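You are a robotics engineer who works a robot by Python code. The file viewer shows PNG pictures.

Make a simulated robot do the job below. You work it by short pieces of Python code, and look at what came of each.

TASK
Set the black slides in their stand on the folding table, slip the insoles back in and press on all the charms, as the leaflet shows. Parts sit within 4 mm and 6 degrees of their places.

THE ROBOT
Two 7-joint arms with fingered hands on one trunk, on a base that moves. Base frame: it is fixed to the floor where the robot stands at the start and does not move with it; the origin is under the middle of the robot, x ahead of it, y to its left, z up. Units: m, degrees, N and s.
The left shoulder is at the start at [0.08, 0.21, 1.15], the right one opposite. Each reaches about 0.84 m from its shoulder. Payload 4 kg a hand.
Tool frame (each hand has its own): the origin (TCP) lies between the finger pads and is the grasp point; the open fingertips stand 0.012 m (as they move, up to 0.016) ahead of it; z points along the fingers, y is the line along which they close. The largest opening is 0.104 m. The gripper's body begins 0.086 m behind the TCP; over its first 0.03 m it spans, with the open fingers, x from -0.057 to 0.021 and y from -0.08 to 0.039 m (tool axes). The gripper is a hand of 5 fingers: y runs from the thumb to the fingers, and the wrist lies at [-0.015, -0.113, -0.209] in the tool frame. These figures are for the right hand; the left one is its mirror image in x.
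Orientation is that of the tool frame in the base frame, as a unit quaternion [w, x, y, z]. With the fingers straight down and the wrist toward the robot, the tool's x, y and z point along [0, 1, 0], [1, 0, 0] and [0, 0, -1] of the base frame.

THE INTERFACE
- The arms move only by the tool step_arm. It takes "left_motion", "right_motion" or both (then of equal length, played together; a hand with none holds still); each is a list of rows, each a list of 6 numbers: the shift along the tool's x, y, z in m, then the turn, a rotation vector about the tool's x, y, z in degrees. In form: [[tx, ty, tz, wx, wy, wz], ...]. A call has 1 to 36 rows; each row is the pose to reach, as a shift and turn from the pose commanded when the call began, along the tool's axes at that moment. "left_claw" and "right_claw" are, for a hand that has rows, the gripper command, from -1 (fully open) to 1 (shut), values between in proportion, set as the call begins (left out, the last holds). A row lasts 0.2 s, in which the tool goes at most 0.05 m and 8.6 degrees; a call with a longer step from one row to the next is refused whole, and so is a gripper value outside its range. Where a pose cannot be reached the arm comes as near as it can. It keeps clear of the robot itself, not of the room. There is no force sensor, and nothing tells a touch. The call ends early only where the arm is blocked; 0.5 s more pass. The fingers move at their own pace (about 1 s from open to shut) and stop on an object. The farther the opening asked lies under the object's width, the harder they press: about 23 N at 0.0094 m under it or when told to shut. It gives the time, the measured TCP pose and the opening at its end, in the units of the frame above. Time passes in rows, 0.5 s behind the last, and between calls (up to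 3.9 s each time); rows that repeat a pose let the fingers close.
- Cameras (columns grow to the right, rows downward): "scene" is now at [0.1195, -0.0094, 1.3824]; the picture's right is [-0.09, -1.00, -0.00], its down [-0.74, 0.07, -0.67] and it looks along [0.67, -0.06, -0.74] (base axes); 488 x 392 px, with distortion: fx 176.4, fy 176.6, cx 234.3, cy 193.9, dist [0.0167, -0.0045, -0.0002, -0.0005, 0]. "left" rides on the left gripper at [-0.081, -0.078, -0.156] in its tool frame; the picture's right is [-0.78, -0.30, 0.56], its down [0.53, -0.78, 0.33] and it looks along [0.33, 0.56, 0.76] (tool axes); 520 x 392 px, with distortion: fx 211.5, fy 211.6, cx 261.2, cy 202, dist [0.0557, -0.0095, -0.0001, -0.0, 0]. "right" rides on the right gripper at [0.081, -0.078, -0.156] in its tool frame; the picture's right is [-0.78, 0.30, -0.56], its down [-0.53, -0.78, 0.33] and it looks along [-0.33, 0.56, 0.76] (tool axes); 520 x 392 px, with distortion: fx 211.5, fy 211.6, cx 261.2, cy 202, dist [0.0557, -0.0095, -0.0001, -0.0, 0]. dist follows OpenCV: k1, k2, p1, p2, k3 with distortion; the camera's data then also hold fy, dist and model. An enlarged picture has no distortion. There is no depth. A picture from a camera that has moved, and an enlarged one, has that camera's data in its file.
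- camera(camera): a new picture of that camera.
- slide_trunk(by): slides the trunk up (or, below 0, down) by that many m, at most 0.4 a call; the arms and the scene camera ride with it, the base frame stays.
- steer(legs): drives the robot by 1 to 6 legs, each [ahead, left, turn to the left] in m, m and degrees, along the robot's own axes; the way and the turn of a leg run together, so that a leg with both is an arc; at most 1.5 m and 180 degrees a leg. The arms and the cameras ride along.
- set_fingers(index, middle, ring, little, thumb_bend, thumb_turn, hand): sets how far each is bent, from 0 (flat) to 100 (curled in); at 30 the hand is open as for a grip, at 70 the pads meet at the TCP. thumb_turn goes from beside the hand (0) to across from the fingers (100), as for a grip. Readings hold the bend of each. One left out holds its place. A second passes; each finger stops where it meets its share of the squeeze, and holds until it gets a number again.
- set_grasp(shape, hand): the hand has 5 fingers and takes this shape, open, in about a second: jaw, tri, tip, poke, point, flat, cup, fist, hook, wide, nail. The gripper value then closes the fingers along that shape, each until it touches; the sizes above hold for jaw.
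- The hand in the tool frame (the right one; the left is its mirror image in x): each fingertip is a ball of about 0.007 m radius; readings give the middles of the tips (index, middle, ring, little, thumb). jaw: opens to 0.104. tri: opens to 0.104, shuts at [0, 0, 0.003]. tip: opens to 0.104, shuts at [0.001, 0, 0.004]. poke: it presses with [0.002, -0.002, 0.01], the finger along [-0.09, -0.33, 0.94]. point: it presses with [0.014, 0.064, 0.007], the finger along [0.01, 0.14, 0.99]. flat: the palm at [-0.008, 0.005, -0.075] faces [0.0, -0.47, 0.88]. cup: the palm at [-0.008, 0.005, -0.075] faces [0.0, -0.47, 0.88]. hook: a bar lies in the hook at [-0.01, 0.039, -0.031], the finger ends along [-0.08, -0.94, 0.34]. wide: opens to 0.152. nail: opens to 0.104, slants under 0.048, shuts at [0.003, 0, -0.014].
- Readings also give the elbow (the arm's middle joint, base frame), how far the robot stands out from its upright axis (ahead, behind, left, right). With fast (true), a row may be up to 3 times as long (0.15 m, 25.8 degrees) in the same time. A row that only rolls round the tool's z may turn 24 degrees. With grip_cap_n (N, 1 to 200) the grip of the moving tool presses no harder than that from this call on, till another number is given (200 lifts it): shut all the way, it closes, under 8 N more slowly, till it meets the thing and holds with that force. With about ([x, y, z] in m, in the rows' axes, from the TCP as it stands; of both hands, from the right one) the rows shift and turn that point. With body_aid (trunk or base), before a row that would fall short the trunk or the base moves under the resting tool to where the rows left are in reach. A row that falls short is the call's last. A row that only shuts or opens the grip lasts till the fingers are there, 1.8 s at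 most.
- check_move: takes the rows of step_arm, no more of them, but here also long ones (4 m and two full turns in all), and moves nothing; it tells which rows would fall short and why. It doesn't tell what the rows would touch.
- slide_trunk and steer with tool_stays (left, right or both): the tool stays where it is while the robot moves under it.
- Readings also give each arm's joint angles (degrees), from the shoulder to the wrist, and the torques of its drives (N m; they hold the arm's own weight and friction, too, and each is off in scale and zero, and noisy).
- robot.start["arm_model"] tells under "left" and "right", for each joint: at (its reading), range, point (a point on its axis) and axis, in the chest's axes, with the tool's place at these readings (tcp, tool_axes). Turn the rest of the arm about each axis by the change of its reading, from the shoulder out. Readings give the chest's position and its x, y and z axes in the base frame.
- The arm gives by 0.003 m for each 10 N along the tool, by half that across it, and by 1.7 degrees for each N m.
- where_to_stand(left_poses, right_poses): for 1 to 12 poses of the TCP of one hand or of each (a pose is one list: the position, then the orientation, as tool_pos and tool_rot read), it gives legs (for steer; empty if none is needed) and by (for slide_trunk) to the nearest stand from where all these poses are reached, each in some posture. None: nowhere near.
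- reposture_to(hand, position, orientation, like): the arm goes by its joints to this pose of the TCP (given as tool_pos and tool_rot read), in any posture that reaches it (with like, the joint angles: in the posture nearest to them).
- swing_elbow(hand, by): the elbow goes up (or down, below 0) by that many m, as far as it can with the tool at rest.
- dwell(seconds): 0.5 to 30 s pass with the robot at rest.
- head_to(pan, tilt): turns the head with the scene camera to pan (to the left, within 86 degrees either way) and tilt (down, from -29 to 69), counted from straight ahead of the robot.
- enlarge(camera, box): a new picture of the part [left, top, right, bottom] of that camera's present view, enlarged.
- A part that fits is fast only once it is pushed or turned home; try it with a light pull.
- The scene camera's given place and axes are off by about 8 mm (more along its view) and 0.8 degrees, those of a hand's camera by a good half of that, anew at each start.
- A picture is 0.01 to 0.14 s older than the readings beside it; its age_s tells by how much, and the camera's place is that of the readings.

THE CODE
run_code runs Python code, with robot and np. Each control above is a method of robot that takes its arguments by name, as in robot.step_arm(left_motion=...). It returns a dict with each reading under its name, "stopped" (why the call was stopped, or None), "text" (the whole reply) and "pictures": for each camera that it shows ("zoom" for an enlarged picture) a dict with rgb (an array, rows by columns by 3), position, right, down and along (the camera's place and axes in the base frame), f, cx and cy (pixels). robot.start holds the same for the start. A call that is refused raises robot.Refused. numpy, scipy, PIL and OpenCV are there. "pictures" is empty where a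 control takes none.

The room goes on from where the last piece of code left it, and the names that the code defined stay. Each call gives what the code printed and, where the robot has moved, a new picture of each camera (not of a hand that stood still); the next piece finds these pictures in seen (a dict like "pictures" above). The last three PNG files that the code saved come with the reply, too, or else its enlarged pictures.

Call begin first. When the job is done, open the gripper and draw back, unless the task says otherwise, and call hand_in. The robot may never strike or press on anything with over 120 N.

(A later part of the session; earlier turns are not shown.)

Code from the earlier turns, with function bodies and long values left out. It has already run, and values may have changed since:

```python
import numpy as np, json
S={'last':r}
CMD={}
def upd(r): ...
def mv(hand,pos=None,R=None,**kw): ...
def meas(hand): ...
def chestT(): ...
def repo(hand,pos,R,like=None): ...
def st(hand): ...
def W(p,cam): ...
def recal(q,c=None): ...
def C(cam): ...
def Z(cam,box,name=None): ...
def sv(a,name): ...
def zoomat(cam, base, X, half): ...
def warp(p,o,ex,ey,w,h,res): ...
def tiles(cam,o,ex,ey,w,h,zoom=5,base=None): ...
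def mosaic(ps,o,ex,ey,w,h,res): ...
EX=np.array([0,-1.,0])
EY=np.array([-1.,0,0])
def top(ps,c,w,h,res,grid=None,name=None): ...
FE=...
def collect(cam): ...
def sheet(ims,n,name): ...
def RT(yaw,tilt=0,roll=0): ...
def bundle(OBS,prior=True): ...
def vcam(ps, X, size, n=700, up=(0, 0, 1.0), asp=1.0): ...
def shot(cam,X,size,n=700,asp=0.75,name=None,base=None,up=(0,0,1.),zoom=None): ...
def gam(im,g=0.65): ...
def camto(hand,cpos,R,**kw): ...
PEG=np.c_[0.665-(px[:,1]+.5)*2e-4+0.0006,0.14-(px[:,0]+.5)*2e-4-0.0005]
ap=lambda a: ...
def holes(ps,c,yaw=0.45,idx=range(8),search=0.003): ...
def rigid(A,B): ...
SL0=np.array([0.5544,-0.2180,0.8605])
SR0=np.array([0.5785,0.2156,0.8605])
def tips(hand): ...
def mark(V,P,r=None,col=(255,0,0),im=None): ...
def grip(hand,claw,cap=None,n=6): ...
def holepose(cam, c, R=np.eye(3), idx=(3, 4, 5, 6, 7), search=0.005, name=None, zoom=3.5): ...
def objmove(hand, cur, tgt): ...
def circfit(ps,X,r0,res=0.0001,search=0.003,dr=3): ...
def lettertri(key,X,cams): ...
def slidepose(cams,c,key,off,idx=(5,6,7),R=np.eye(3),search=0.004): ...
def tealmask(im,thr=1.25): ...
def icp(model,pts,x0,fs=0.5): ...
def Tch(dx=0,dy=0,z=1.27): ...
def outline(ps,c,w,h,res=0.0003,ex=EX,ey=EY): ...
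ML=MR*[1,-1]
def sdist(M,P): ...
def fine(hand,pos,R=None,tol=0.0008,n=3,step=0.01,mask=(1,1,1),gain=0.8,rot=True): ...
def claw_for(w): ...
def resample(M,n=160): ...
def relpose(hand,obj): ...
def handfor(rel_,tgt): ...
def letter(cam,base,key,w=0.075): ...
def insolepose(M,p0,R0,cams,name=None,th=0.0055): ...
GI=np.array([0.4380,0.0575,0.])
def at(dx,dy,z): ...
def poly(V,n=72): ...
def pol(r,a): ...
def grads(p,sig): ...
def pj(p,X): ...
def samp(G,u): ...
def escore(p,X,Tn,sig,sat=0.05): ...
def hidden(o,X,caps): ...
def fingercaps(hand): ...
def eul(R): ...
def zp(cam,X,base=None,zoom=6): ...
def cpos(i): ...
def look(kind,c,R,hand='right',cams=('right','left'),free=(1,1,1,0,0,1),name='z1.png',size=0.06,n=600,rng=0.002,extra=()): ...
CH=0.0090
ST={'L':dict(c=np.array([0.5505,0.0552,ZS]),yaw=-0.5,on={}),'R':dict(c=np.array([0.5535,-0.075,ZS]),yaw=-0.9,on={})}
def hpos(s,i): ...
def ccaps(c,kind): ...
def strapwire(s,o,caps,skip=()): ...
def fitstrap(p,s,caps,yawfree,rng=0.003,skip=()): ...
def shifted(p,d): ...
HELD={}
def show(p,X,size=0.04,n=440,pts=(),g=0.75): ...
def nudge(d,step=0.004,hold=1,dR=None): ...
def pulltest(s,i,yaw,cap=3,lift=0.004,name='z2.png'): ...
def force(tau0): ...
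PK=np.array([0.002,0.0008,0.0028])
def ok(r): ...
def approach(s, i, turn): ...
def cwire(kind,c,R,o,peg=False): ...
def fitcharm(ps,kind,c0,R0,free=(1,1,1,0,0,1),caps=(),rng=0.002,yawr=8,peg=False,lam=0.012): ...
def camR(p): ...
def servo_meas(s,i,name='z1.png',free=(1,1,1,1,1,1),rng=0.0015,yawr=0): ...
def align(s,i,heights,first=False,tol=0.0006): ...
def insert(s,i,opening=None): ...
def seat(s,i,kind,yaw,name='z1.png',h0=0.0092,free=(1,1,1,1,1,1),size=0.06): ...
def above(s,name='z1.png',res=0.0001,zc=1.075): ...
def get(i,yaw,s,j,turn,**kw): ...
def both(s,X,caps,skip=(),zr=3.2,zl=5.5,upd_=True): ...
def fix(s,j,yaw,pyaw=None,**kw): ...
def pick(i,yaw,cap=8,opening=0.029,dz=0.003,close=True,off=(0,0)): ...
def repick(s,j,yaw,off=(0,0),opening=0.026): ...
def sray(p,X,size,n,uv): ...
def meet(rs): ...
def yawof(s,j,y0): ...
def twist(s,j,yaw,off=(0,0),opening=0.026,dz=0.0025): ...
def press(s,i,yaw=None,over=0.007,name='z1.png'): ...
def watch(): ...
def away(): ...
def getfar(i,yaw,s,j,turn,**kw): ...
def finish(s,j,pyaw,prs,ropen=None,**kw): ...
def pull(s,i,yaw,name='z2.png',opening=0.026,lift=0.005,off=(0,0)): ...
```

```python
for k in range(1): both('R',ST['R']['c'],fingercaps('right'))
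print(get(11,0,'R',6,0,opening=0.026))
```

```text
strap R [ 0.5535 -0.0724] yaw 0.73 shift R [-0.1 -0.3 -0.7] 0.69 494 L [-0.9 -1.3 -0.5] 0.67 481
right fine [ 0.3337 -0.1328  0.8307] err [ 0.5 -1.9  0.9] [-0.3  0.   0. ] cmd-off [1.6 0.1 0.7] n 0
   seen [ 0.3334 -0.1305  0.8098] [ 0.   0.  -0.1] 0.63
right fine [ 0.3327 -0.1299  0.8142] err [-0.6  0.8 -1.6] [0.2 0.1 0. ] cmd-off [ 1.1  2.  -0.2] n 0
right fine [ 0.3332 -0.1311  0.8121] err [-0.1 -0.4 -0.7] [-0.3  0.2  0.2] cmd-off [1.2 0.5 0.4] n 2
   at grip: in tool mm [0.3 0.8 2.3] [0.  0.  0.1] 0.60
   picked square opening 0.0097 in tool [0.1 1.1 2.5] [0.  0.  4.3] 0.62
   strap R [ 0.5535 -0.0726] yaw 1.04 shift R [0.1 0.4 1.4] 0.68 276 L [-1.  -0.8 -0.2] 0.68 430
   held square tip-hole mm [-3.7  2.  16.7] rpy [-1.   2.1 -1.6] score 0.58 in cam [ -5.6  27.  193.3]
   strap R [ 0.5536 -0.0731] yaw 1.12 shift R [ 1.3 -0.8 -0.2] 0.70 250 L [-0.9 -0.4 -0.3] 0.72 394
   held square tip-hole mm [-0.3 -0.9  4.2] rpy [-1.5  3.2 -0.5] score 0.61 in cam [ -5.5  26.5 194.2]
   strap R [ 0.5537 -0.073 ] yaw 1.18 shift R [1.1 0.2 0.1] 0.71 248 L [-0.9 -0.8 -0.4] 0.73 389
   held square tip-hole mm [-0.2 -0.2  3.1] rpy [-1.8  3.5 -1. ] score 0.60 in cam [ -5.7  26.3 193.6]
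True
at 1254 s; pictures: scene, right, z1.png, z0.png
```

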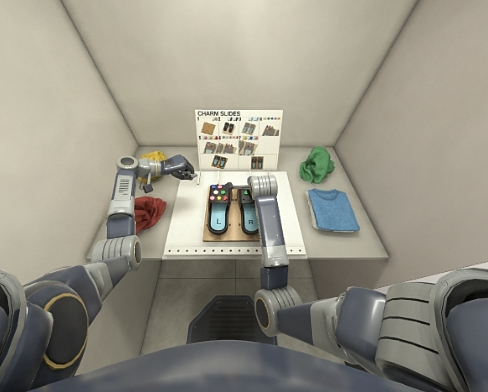

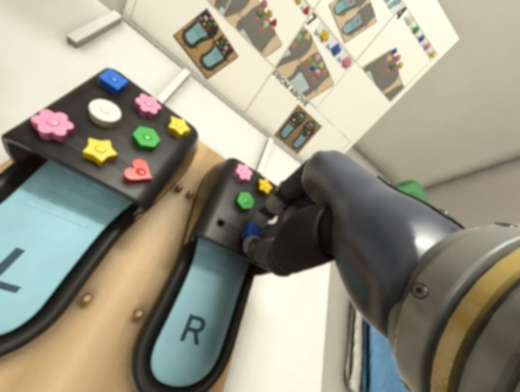

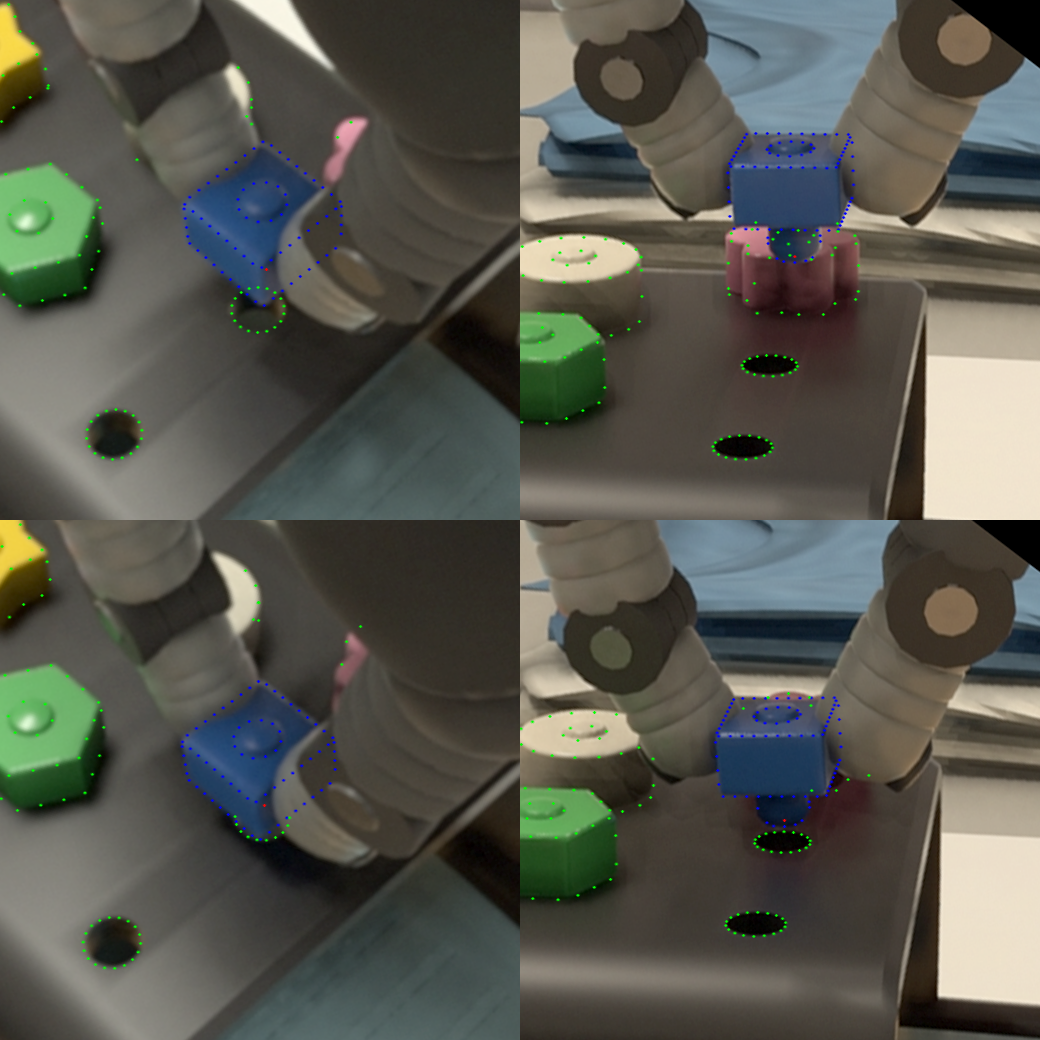

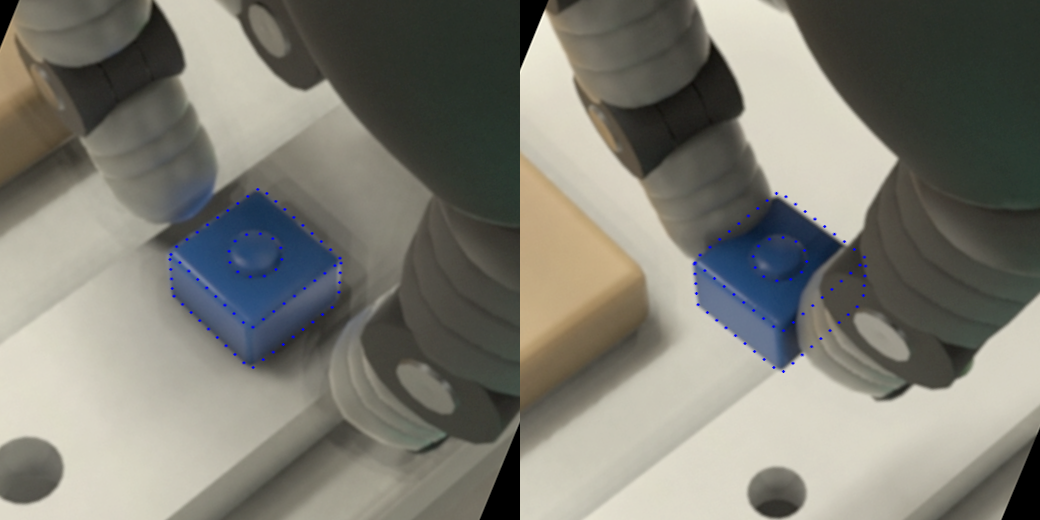

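```python
g=align('R',6,(0.002,));print(g)
if g: finish('R',6,0,5,ropen=0.019,opening=0.0215)
```

```text
strap R [ 0.5537 -0.073 ] yaw 1.21 shift R [1.  0.1 0.1] 0.71 248 L [-1.  -0.8 -0.4] 0.73 391
   held square tip-hole mm [-0.2 -0.2  3.1] rpy [-1.7  3.3 -1. ] score 0.60 in cam [ -5.6  26.4 193.6]
   strap R [ 0.5538 -0.073 ] yaw 1.20 shift R [ 1.8 -0.2 -0.4] 0.71 246 L [-1.1 -0.6 -0.4] 0.71 396
   held square tip-hole mm [-0.2  0.9  1.5] rpy [-0.3  0.7  1.5] score 0.59 in cam [ -5.7  26.5 194.3]
   strap R [ 0.5539 -0.073 ] yaw 1.14 shift R [ 1.4 -0.1 -0. ] 0.72 248 L [-1.2 -0.9 -0.6] 0.71 396
   held square tip-hole mm [0.1 0.4 1.9] rpy [-0.6  0.8  2.4] score 0.59 in cam [ -5.7  26.3 193.8]
True
   strap R [ 0.5539 -0.073 ] yaw 1.18 shift R [1.4 0.2 0.2] 0.69 241 L [-1.3 -0.7 -0.4] 0.70 381
   held square tip-hole mm [ 0.1 -0.7 -4.2] rpy [-1.1  1.9 -0.3] score 0.56 in cam [ -5.5  26.2 193.9]
   strap R [ 0.5537 -0.0734] yaw 1.21 shift R [ 0.3 -0.6  0.1] 0.72 285 L [-1.1 -0.2 -0.3] 0.70 414
   SEAT R 6 square top-hole mm [ 0.31 -0.41  8.65] rpy [-0.4 -0.9  2.5] yaw error 1.3 score 0.72
True
right fine [ 0.5234 -0.0765  0.8987] err [ 1.1 -0.3 -0. ] [-0.   0.1  0.2] cmd-off [1.6 1.1 0.7] n 1
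   PRESS force [  9.    2.2 -16.4] give mm [-2.5  0.6  9.6] tip [0.0019, 0.0001, 0.0034]
right fine [ 0.524  -0.0738  0.8974] err [0.3 0.2 0.4] [-0.1  0.1  0.1] cmd-off [2.  1.8 0.4] n 1
   PULL opening 0.0145 0.0144 hand up 4.1 asked 5.0
   strap R [ 0.5533 -0.0729] yaw 1.48 shift R [-1.   0.6 -0.5] 0.72 282 L [0.1 1.1 0. ] 0.70 408
   SEAT R 6 square top-hole mm [-0.11 -0.34  8.75] rpy [-0.6 -1.1  2.6] yaw error 1.1 score 0.70
None
at 1285 s; pictures: scene, right, z2.png, z1.png, z3.png
```

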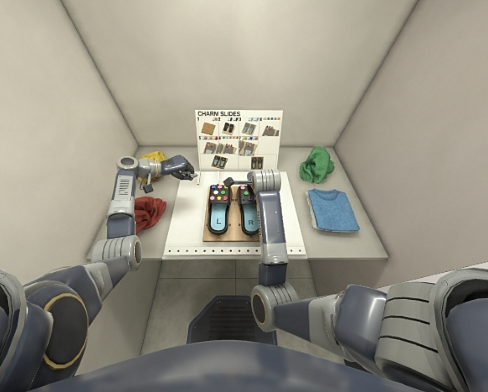

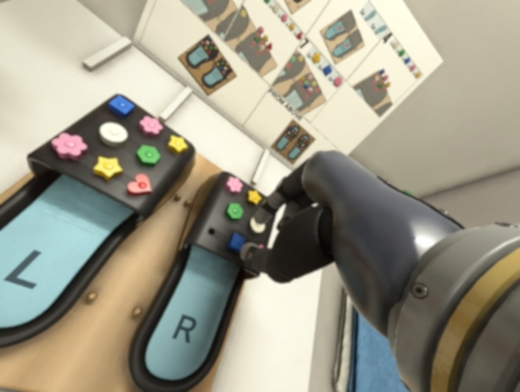

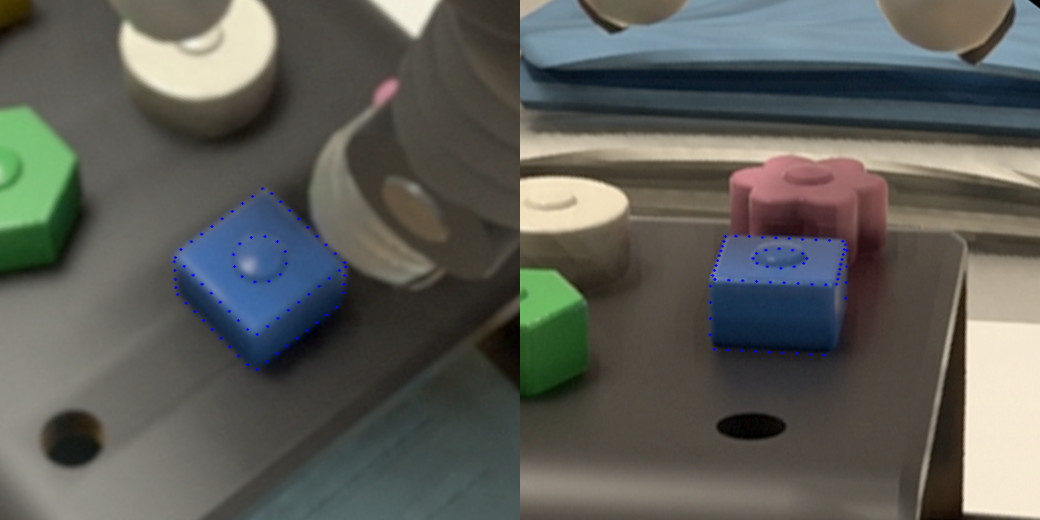

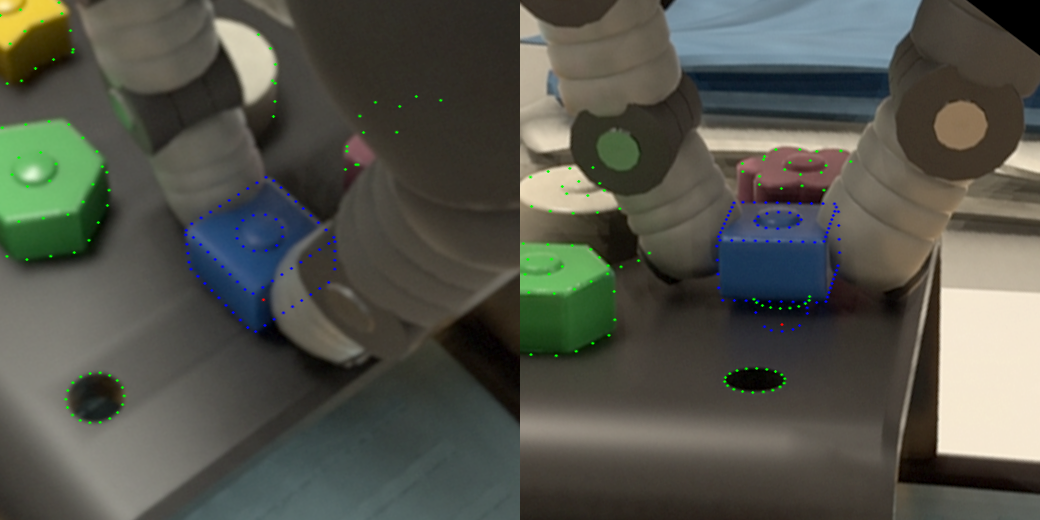

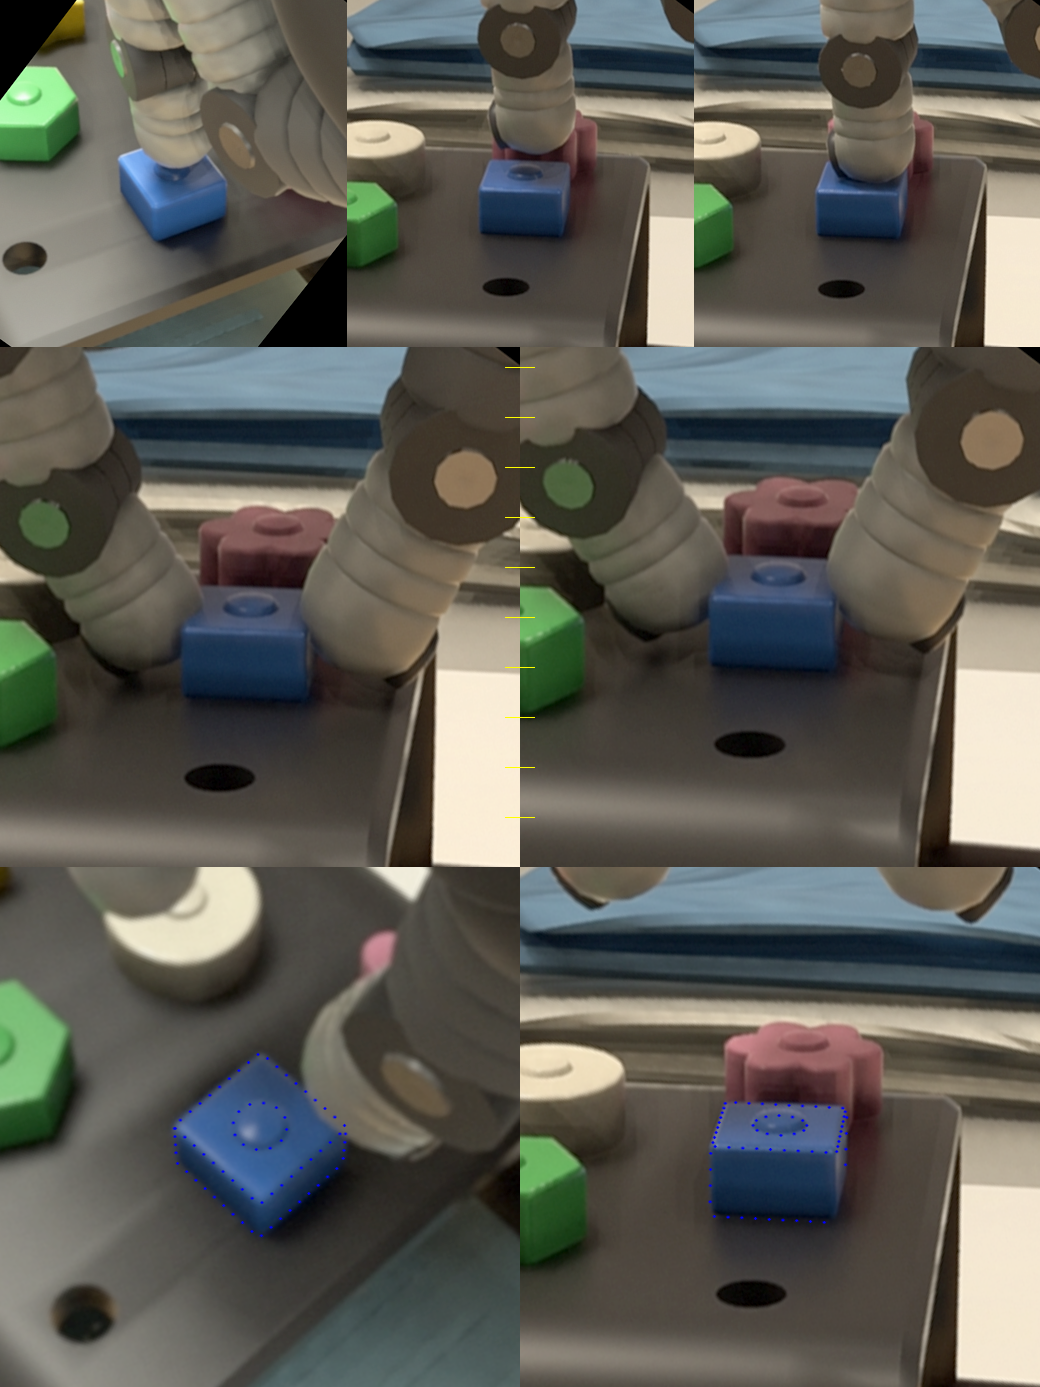

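```python
print(get(13,0,'R',5,17,off=(0.0033,0.001)))
```

```text
right fine [ 0.3356 -0.199   0.829 ] err [ 1.8 -0.1 -0.8] [0.1 0.1 0.2] cmd-off [2.7 1.8 0.9] n 0
   seen [ 0.3339 -0.1981  0.8098] [0.  0.  0.3] 0.63
right fine [ 0.3341 -0.1944  0.8174] err [-0.7  0.8  1.6] [0.1 0.1 0.2] cmd-off [0.9 1.9 1.7] n 0
right fine [ 0.3337 -0.195   0.8122] err [-1.1  0.2 -0.6] [-0.  -0.3  0.2] cmd-off [0.6 0.3 0.1] n 2
   at grip: in tool mm [0.8 1.1 2.4] [0.  0.  0.4] 0.62
   picked star opening 0.0098 in tool [-2.8 -0.5  2.5] [0.  0.  2.2] 0.67
   strap R [ 0.5533 -0.0729] yaw 1.62 shift R [-0.3  0.3 -0.5] 0.25 317 L [0.1 0.9 0.1] 0.65 416
   held star tip-hole mm [-3.  -0.8 15.9] rpy [ 1.4 -0.5 18.9] score 0.62 in cam [ -3.7  32.1 194.8]
   strap R [ 0.5533 -0.0729] yaw 1.65 shift R [-0.1  1.3  1.1] 0.24 342 L [0.2 0.8 0. ] 0.69 347
   held star tip-hole mm [-0.6 -1.5  5.8] rpy [ 1.5  1.3 17.3] score 0.63 in cam [ -3.2  31.4 193.3]
   strap R [ 0.5533 -0.0729] yaw 1.77 shift R [-0.4 -0.4 -0.5] 0.19 336 L [0.2 0.9 0. ] 0.67 357
   held star tip-hole mm [-0.4  0.6  2.2] rpy [ 1.2  1.7 17.1] score 0.63 in cam [ -3.4  31.6 194.6]
   strap R [ 0.5533 -0.0729] yaw 1.88 shift R [-0.5 -0.2 -0.6] 0.19 338 L [0.2 1.2 0.1] 0.68 360
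   held star tip-hole mm [-0.4  0.3  2. ] rpy [ 1.3  1.7 17.6] score 0.63 in cam [ -3.4  31.6 194.8]
True
at 1304 s; pictures: scene, right, z1.png, z0.png
```

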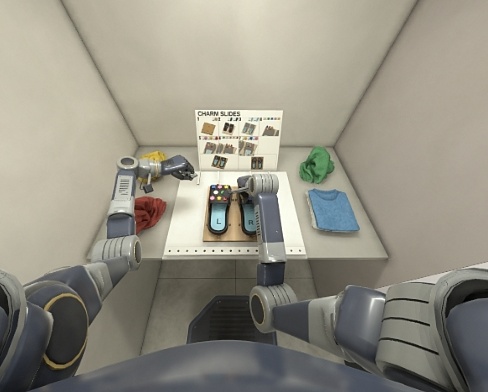

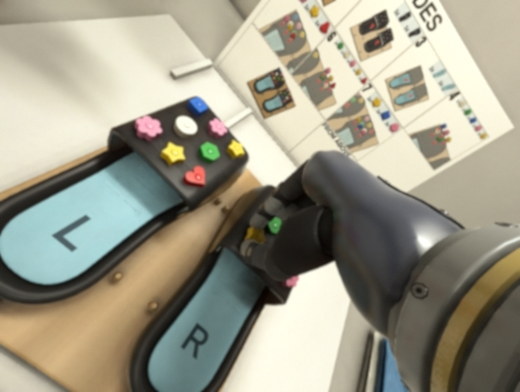

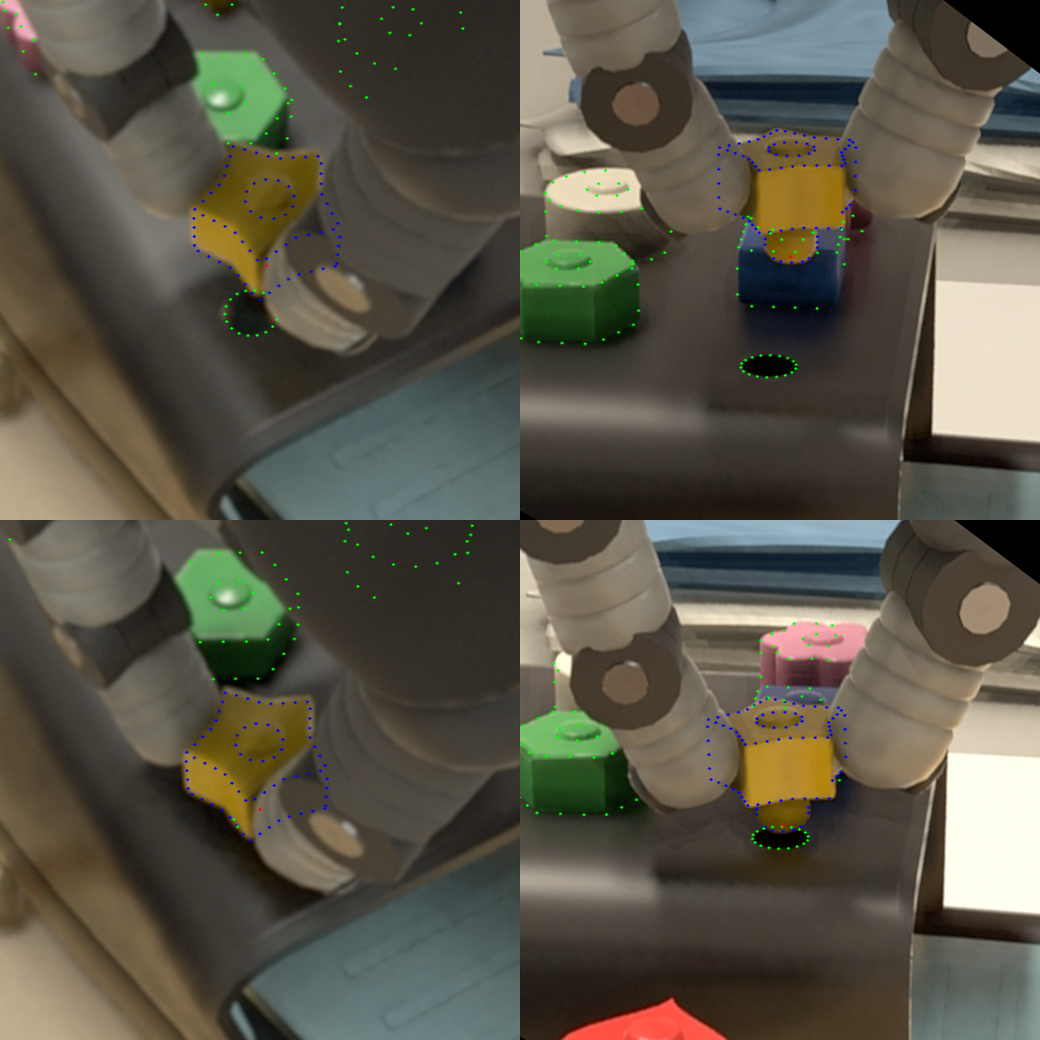

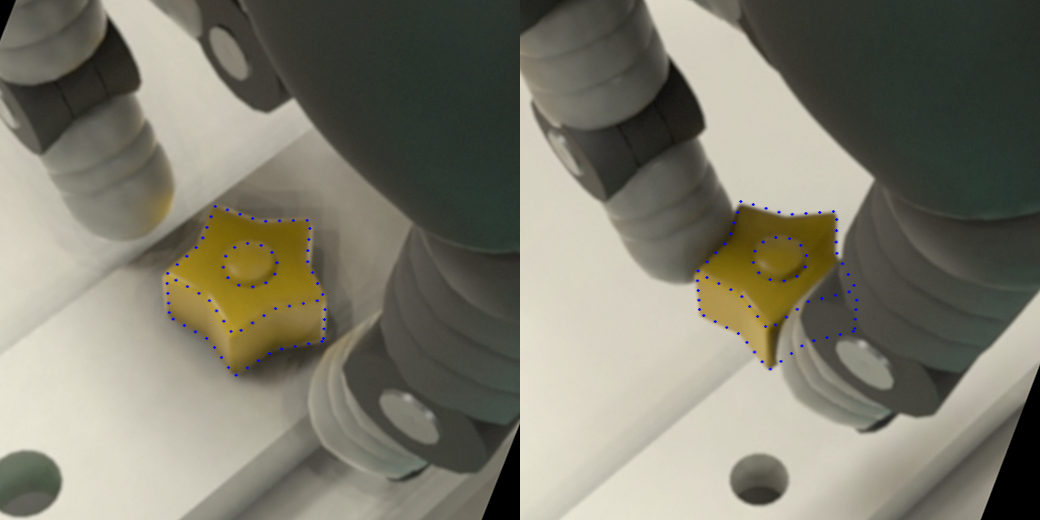

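```python
HELD['turn']=18
g=insert('R',5,opening=0.0215);print(g)
if g: above('R','z3.png')
```

```text
strap R [ 0.5533 -0.0729] yaw 1.87 shift R [1.  2.  0.8] 0.19 345 L [0.1 1.1 0.1] 0.66 321
   held star tip-hole mm [ 0.7 -0.1 -4.9] rpy [ 1.6  0.6 18.7] score 0.60 in cam [ -3.2  31.6 194.2]
   strap R [ 0.5533 -0.0729] yaw 1.95 shift R [-0.4  0.6 -0.1] 0.38 326 L [-0.   0.3 -0.2] 0.69 415
   SEAT R 5 star top-hole mm [ 0.36 -0.11  8.75] rpy [-2.3 -1.2 18.3] yaw error -1.7 score 0.69
True
strap [ 0.5538 -0.0718  0.876 ] yaw 1.77 [0.4687 1.0858 0.3163] 0.7678948330737774
   0 flower off mm [0.  0.1] yaw error -0.4 0.73
   1 star off mm [-0. -0.] yaw error 2.6 0.79
   2 heart off mm [ 0.1 -0.3] yaw error 1.6 0.77
   3 hex off mm [-0.4 -0.3] yaw error 1.2 0.72
   4 disc off mm [-0.4 -0.2] yaw error 0.0 0.81
   5 star off mm [ 0.2 -0.1] yaw error -2.3 0.74
   6 square off mm [-0.  -0.2] yaw error 0.5 0.74
   7 flower off mm [-0.2 -0.1] yaw error -0.5 0.69
at 1312 s; pictures: scene, right, z2.png, z1.png, z3.png
```

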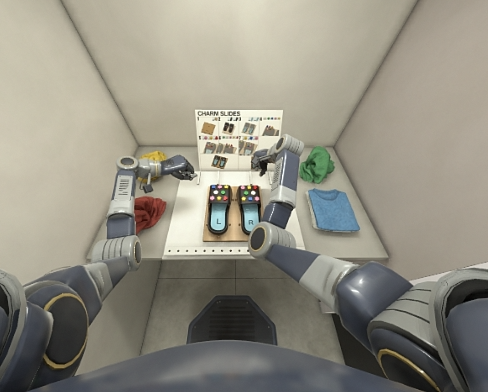

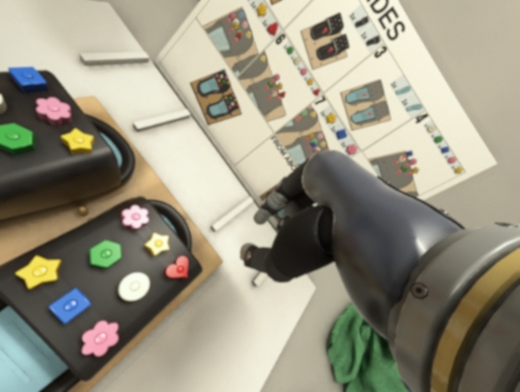

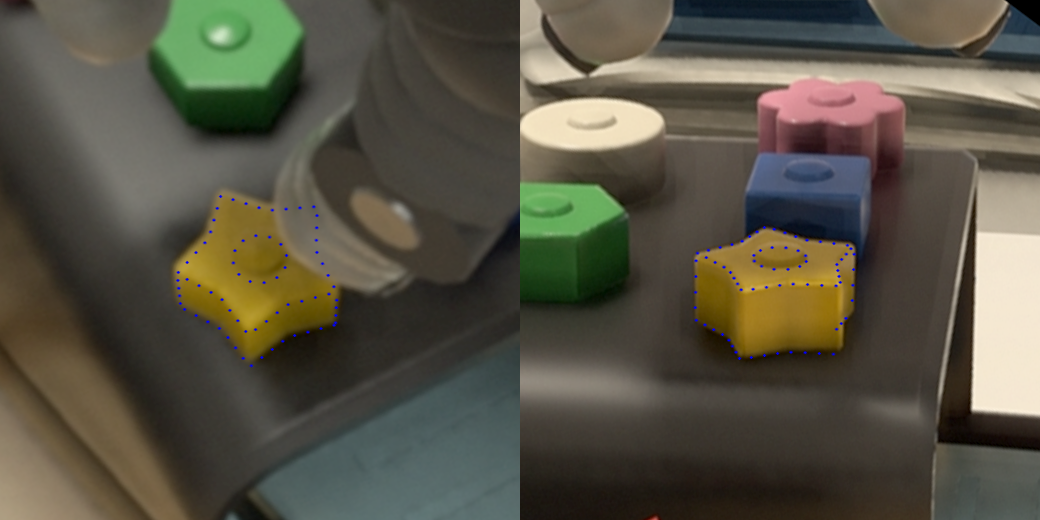

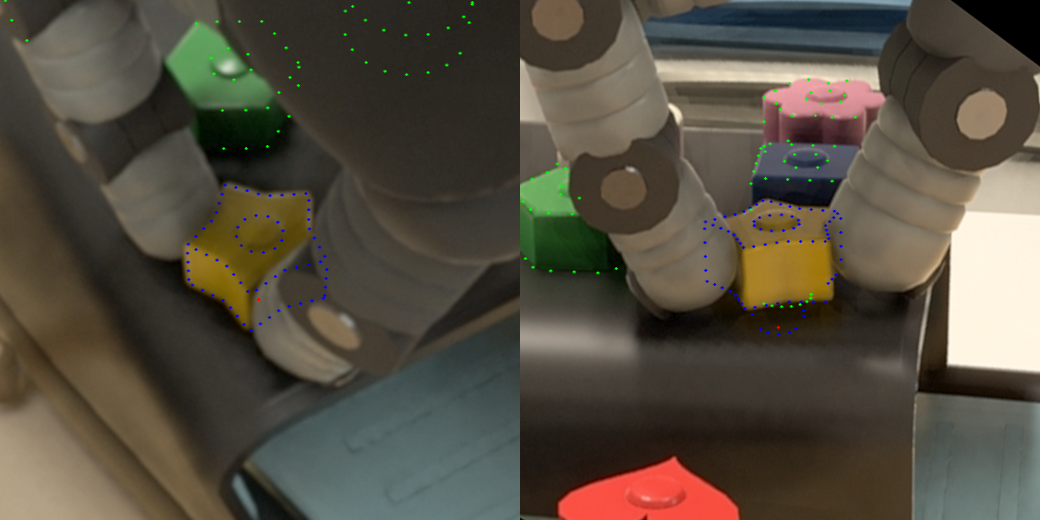

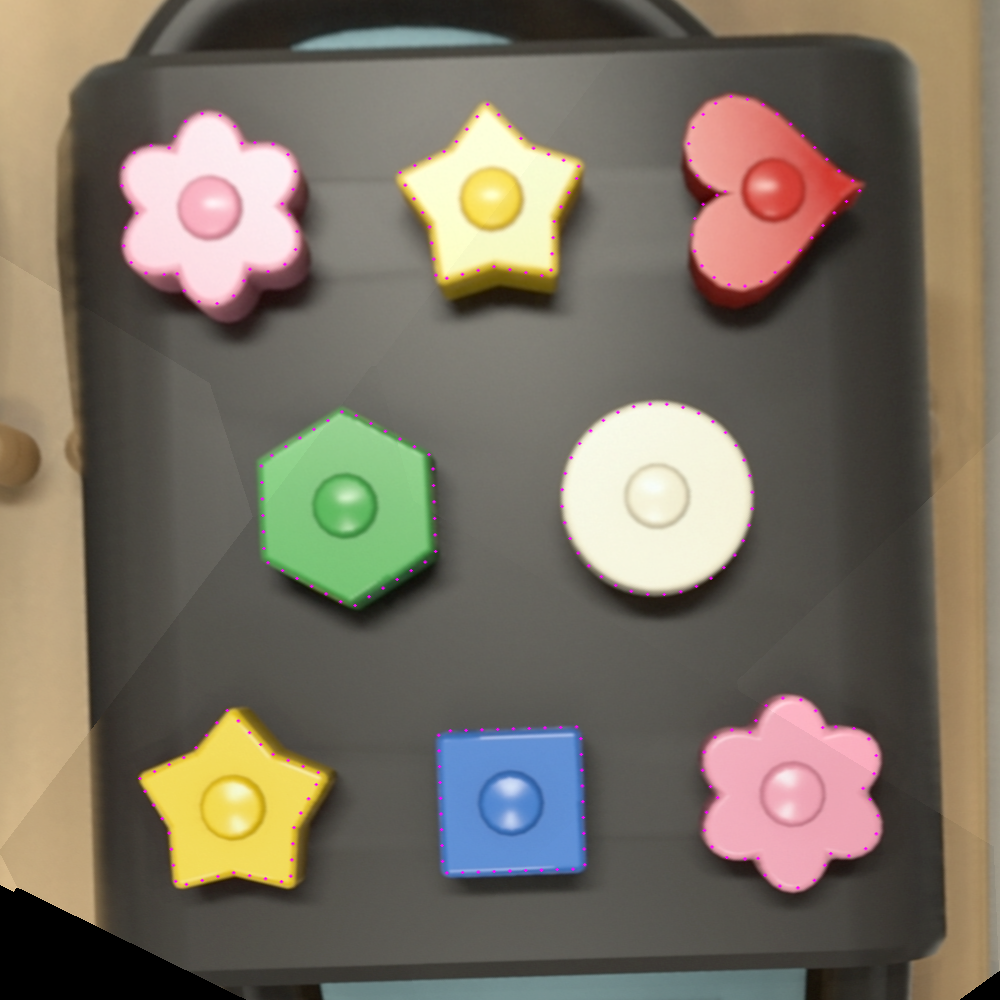

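```python
mv('right',np.r_[CMD['right'][0][:2],0.94],quiet=True)
mv('right',hpos('R',5)+[0,0,0.055],RT(15),quiet=True)
fix('R',5,19,10,opening=0.024,off=(0.003,0.001))
```

```text
right fine [ 0.5212 -0.0474  0.8986] err [-0.5 -0.5 -0.1] [-0.1  0.2  0. ] cmd-off [0.9 0.9 1.1] n 1
   PRESS force [ -1.2  -0.1 -12.6] give mm [-2.1  1.4  8.3] tip [0.0022, 0.0005, 0.0033]
right fine [ 0.5219 -0.0409  0.8974] err [-1.   0.7  0.4] [-0.   0.2  0. ] cmd-off [1.2 0.5 0.3] n 1
   PULL opening 0.0089 0.01 hand up 4.5 asked 5.0
   strap R [ 0.5538 -0.0718] yaw 1.71 shift R [-0.6  1.6 -1. ] 0.32 299 L [-2.4  1.9 -0.9] 0.65 417
   SEAT R 5 star top-hole mm [0.37 0.93 9.06] rpy [-2.  -1.5 18.2] yaw error -1.5 score 0.70
at 1339 s; pictures: scene, right, z3.png
```

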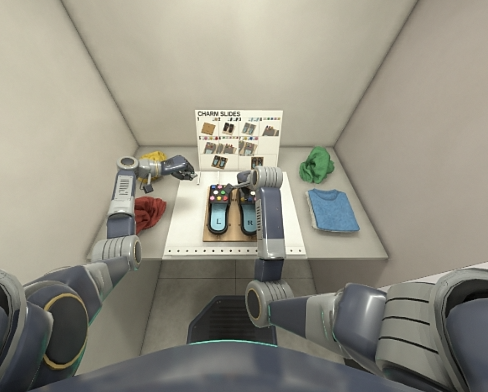

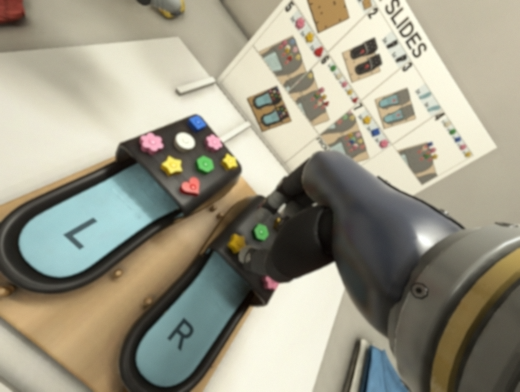

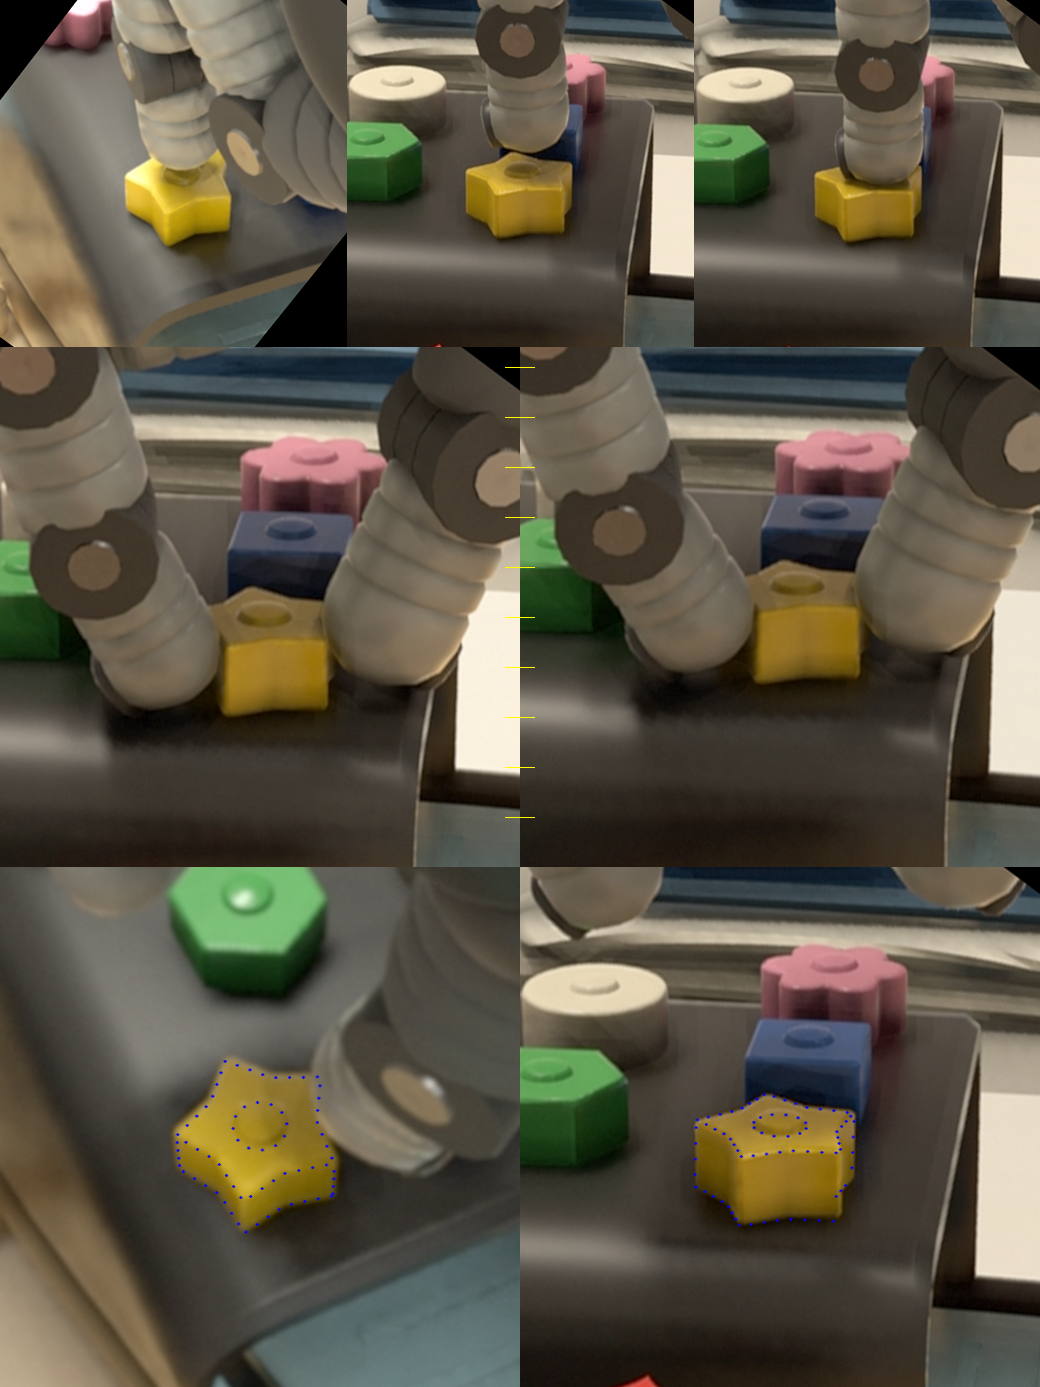

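```python
print(PEG);print(SL0,SR0);print(GI);print(type(ML),np.array(ML).shape,np.array(ML).min(0),np.array(ML).max(0));print(FE)
mv('right',np.r_[CMD['right'][0][:2],0.96],quiet=True)
camto('right',np.array([0.47,-0.008,1.15]),RT(25),quiet=True)
TT=[recal(t) for t in tiles('right',np.array([0.505,-0.008,0.812]),EX,EY,0.29,0.31,zoom=3.5)]
im=top(TT,[0.505,-0.008,0.815],0.29,0.31,0.00025,name=None);sv(gam(im,0.7),'z0.png');print(TT[0]['position'],len(TT))
```

```text
[[ 0.6373  0.0442]
 [ 0.6383 -0.0598]
 [ 0.5651  0.109 ]
 [ 0.5651 -0.0016]
 [ 0.5653 -0.0152]
 [ 0.5669 -0.126 ]
 [ 0.4379  0.0112]
 [ 0.4381 -0.0304]
 [ 0.4391 -0.127 ]
 [ 0.3825 -0.0756]]
[ 0.5544 -0.218   0.8605] [0.5785 0.2156 0.8605]
[0.438  0.0575 0.    ]
<class 'numpy.ndarray'> (1640, 2) [-0.0361 -0.0448] [0.1794 0.0326]
{'bL': ([0.4452565683411178, 0.05975476916103098, 0.8064326947275207], -1, 0.034), 'bR': ([0.45169484797183096, -0.07406489978024387, 0.8059138574890864], -1, 0.03), 'iL': ([0.7143502515666258, 0.20063312333794434, 0.8096944374349685], -1, 0.026), 'iR': ([0.442, -0.0715, 0.832], -1, 0.0205), 'sR': ([0.45149999999999996, -0.0743, 0.827], 1, 0.022), 'sL': ([0.44560000000000005, 0.0575, 0.8268], 1, 0.022)}
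[ 0.465  -0.0153  1.1521] 10
at 1341 s; pictures: scene, right, z0.png
```

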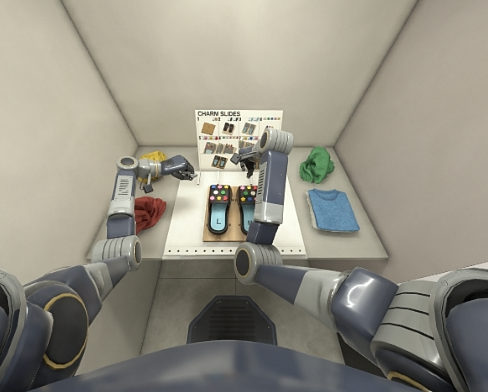

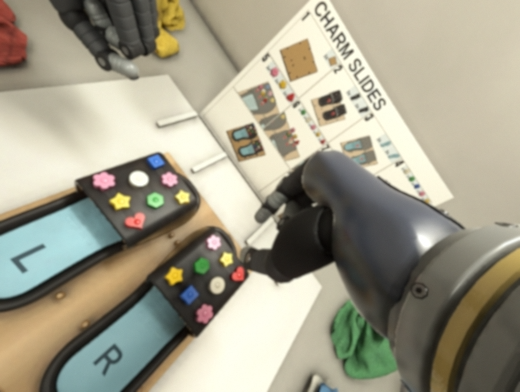

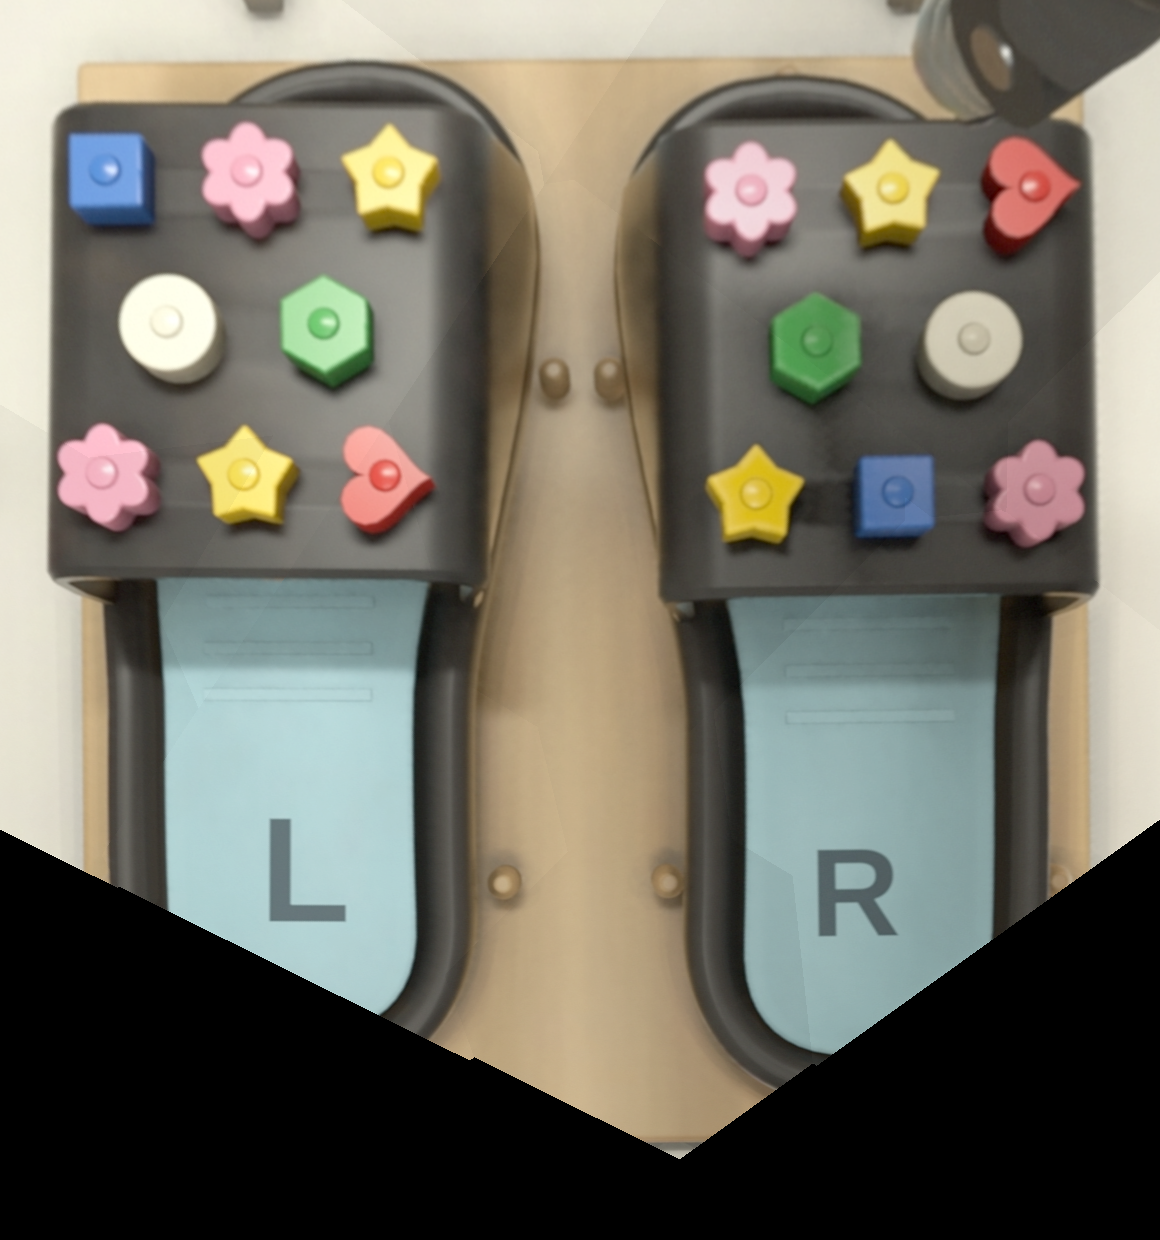

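```python
ST['L']['c']=np.array([0.5546,0.0562,0.876]);ST['L']['yaw']=-0.5
ST['R']['c']=np.array([0.5515,-0.0719,0.876]);ST['R']['yaw']=1.0
def lx():
    base=C('left');caps=fingercaps('right');o={}
    for s in 'LR':
        q=zp('left',ST[s]['c'],base,zoom=4);d,_,v,n=fitstrap(q,s,caps,0,rng=0.004);o[s]=d[0]*1000;o[s+'v']=v
    return o
def poke_ready(ball,yaw=10):
    Rg=RT(yaw,17);tcp=np.array(ball)-Rg@PK
    ok(mv('right',np.r_[tcp[:2],0.95],Rg,step=0.02,astep=5,hold=1,quiet=True,claw=claw_for(0.036) if S['last']['right_shape']!='poke' else 1.0))
    if S['last']['right_shape']!='poke': upd(robot.set_grasp(shape='poke',hand='right'))
    ok(mv('right',np.r_[tcp[:2],0.91],Rg,step=0.015,hold=2,quiet=True,claw=1.0,grip_cap_n=200))
    t=np.array(S['last']['right_fingertips'])
    if np.linalg.norm(t[0]-PK)>0.0035 or t[4][2]>-0.03: print(t);raise RuntimeError('poke finger off')
    fine('right',tcp+[0,0,0.015],Rg,n=2,step=0.008,tol=0.001);fine('right',tcp,Rg,n=2,step=0.005,tol=0.001)
ball=ST['L']['c']+[0.048+0.0135,0,-0.002]
poke_ready(ball)
o0=lx();print(o0)
sv(np.hstack([show(zp(k,ball,zoom=3.5),ball,0.08,560) for k in ('right','left')]),'z0.png')
```

```text
right fine [0.6147 0.0523 0.892 ] err [-0.2 -1.6  0.6] [-0.   0.  -0.4] cmd-off [1.3 0.2 1.1] n 1
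right fine [0.6156 0.0535 0.8767] err [ 0.7 -0.5  0.3] [-0.  -0.  -0.1] cmd-off [ 2.5 -0.   0.2] n 1
{'L': np.float64(0.27808374552457904), 'Lv': np.float64(0.6056370952748114), 'R': np.float64(0.2817988125406235), 'Rv': np.float64(0.5898305405243954)}
at 1348 s; pictures: scene, right, z0.png
```

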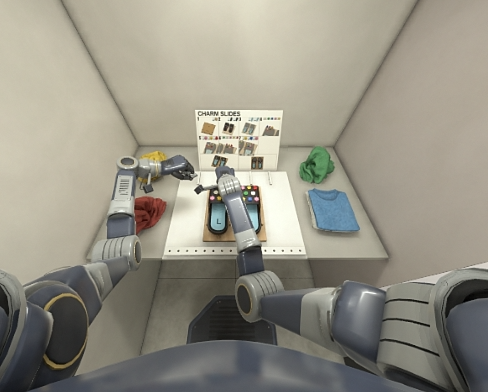

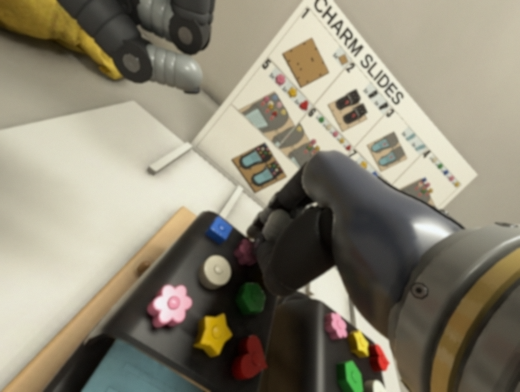

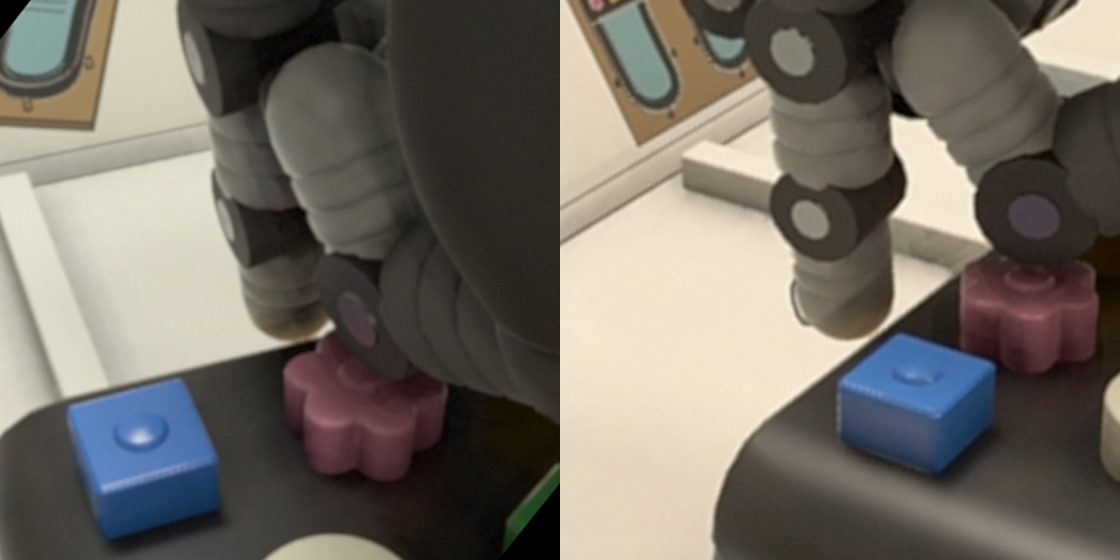

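```python
def creep(s,dirx,goal,first,maxn=9):
    o0=lx();b=(o0['L']-o0['R'])*(1 if s=='L' else -1);mvd=0
    for k in range(maxn):
        stp=first if k==0 else float(np.clip(goal-mvd,0.5,1.2))*0.001
        ok(nudge([dirx*stp,0,0.001 if k==0 else 0],step=0.0015,hold=1));o=lx();mvd=dirx*((o['L']-o['R'])*(1 if s=='L' else -1)-b)
        print(k,'moved %.2f'%mvd,'L %.2f R %.2f'%(o['L'],o['R']),'%.2f %.2f'%(o['Lv'],o['Rv']),meas('right')[0])
        if mvd>goal-0.35: break
    p=tips('right')[0];im=np.hstack([show(zp(k,p,zoom=3.5),p,0.08,560) for k in ('right','left')])
    nudge([-dirx*0.004,0,0.001],step=0.002,hold=0);nudge([0,0,0.05],step=0.01);sv(im,'z0.png')
    o=lx();print('after',dirx*((o['L']-o['R'])*(1 if s=='L' else -1)-b))
creep('L',-1,2.8,0.004)
```

```text
0 moved -0.08 L 0.19 R 0.11 0.59 0.54 [0.613  0.0534 0.8765]
1 moved -0.01 L 0.19 R 0.19 0.59 0.52 [0.6104 0.0536 0.878 ]
2 moved 0.12 L 0.10 R 0.23 0.59 0.51 [0.61   0.0531 0.8773]
3 moved 0.43 L -0.30 R 0.13 0.59 0.49 [0.6085 0.0538 0.8771]
4 moved 3.94 L -3.70 R 0.25 0.59 0.48 [0.608  0.0537 0.8774]
after 3.8335086116665944
at 1354 s; pictures: scene, right, z0.png
```

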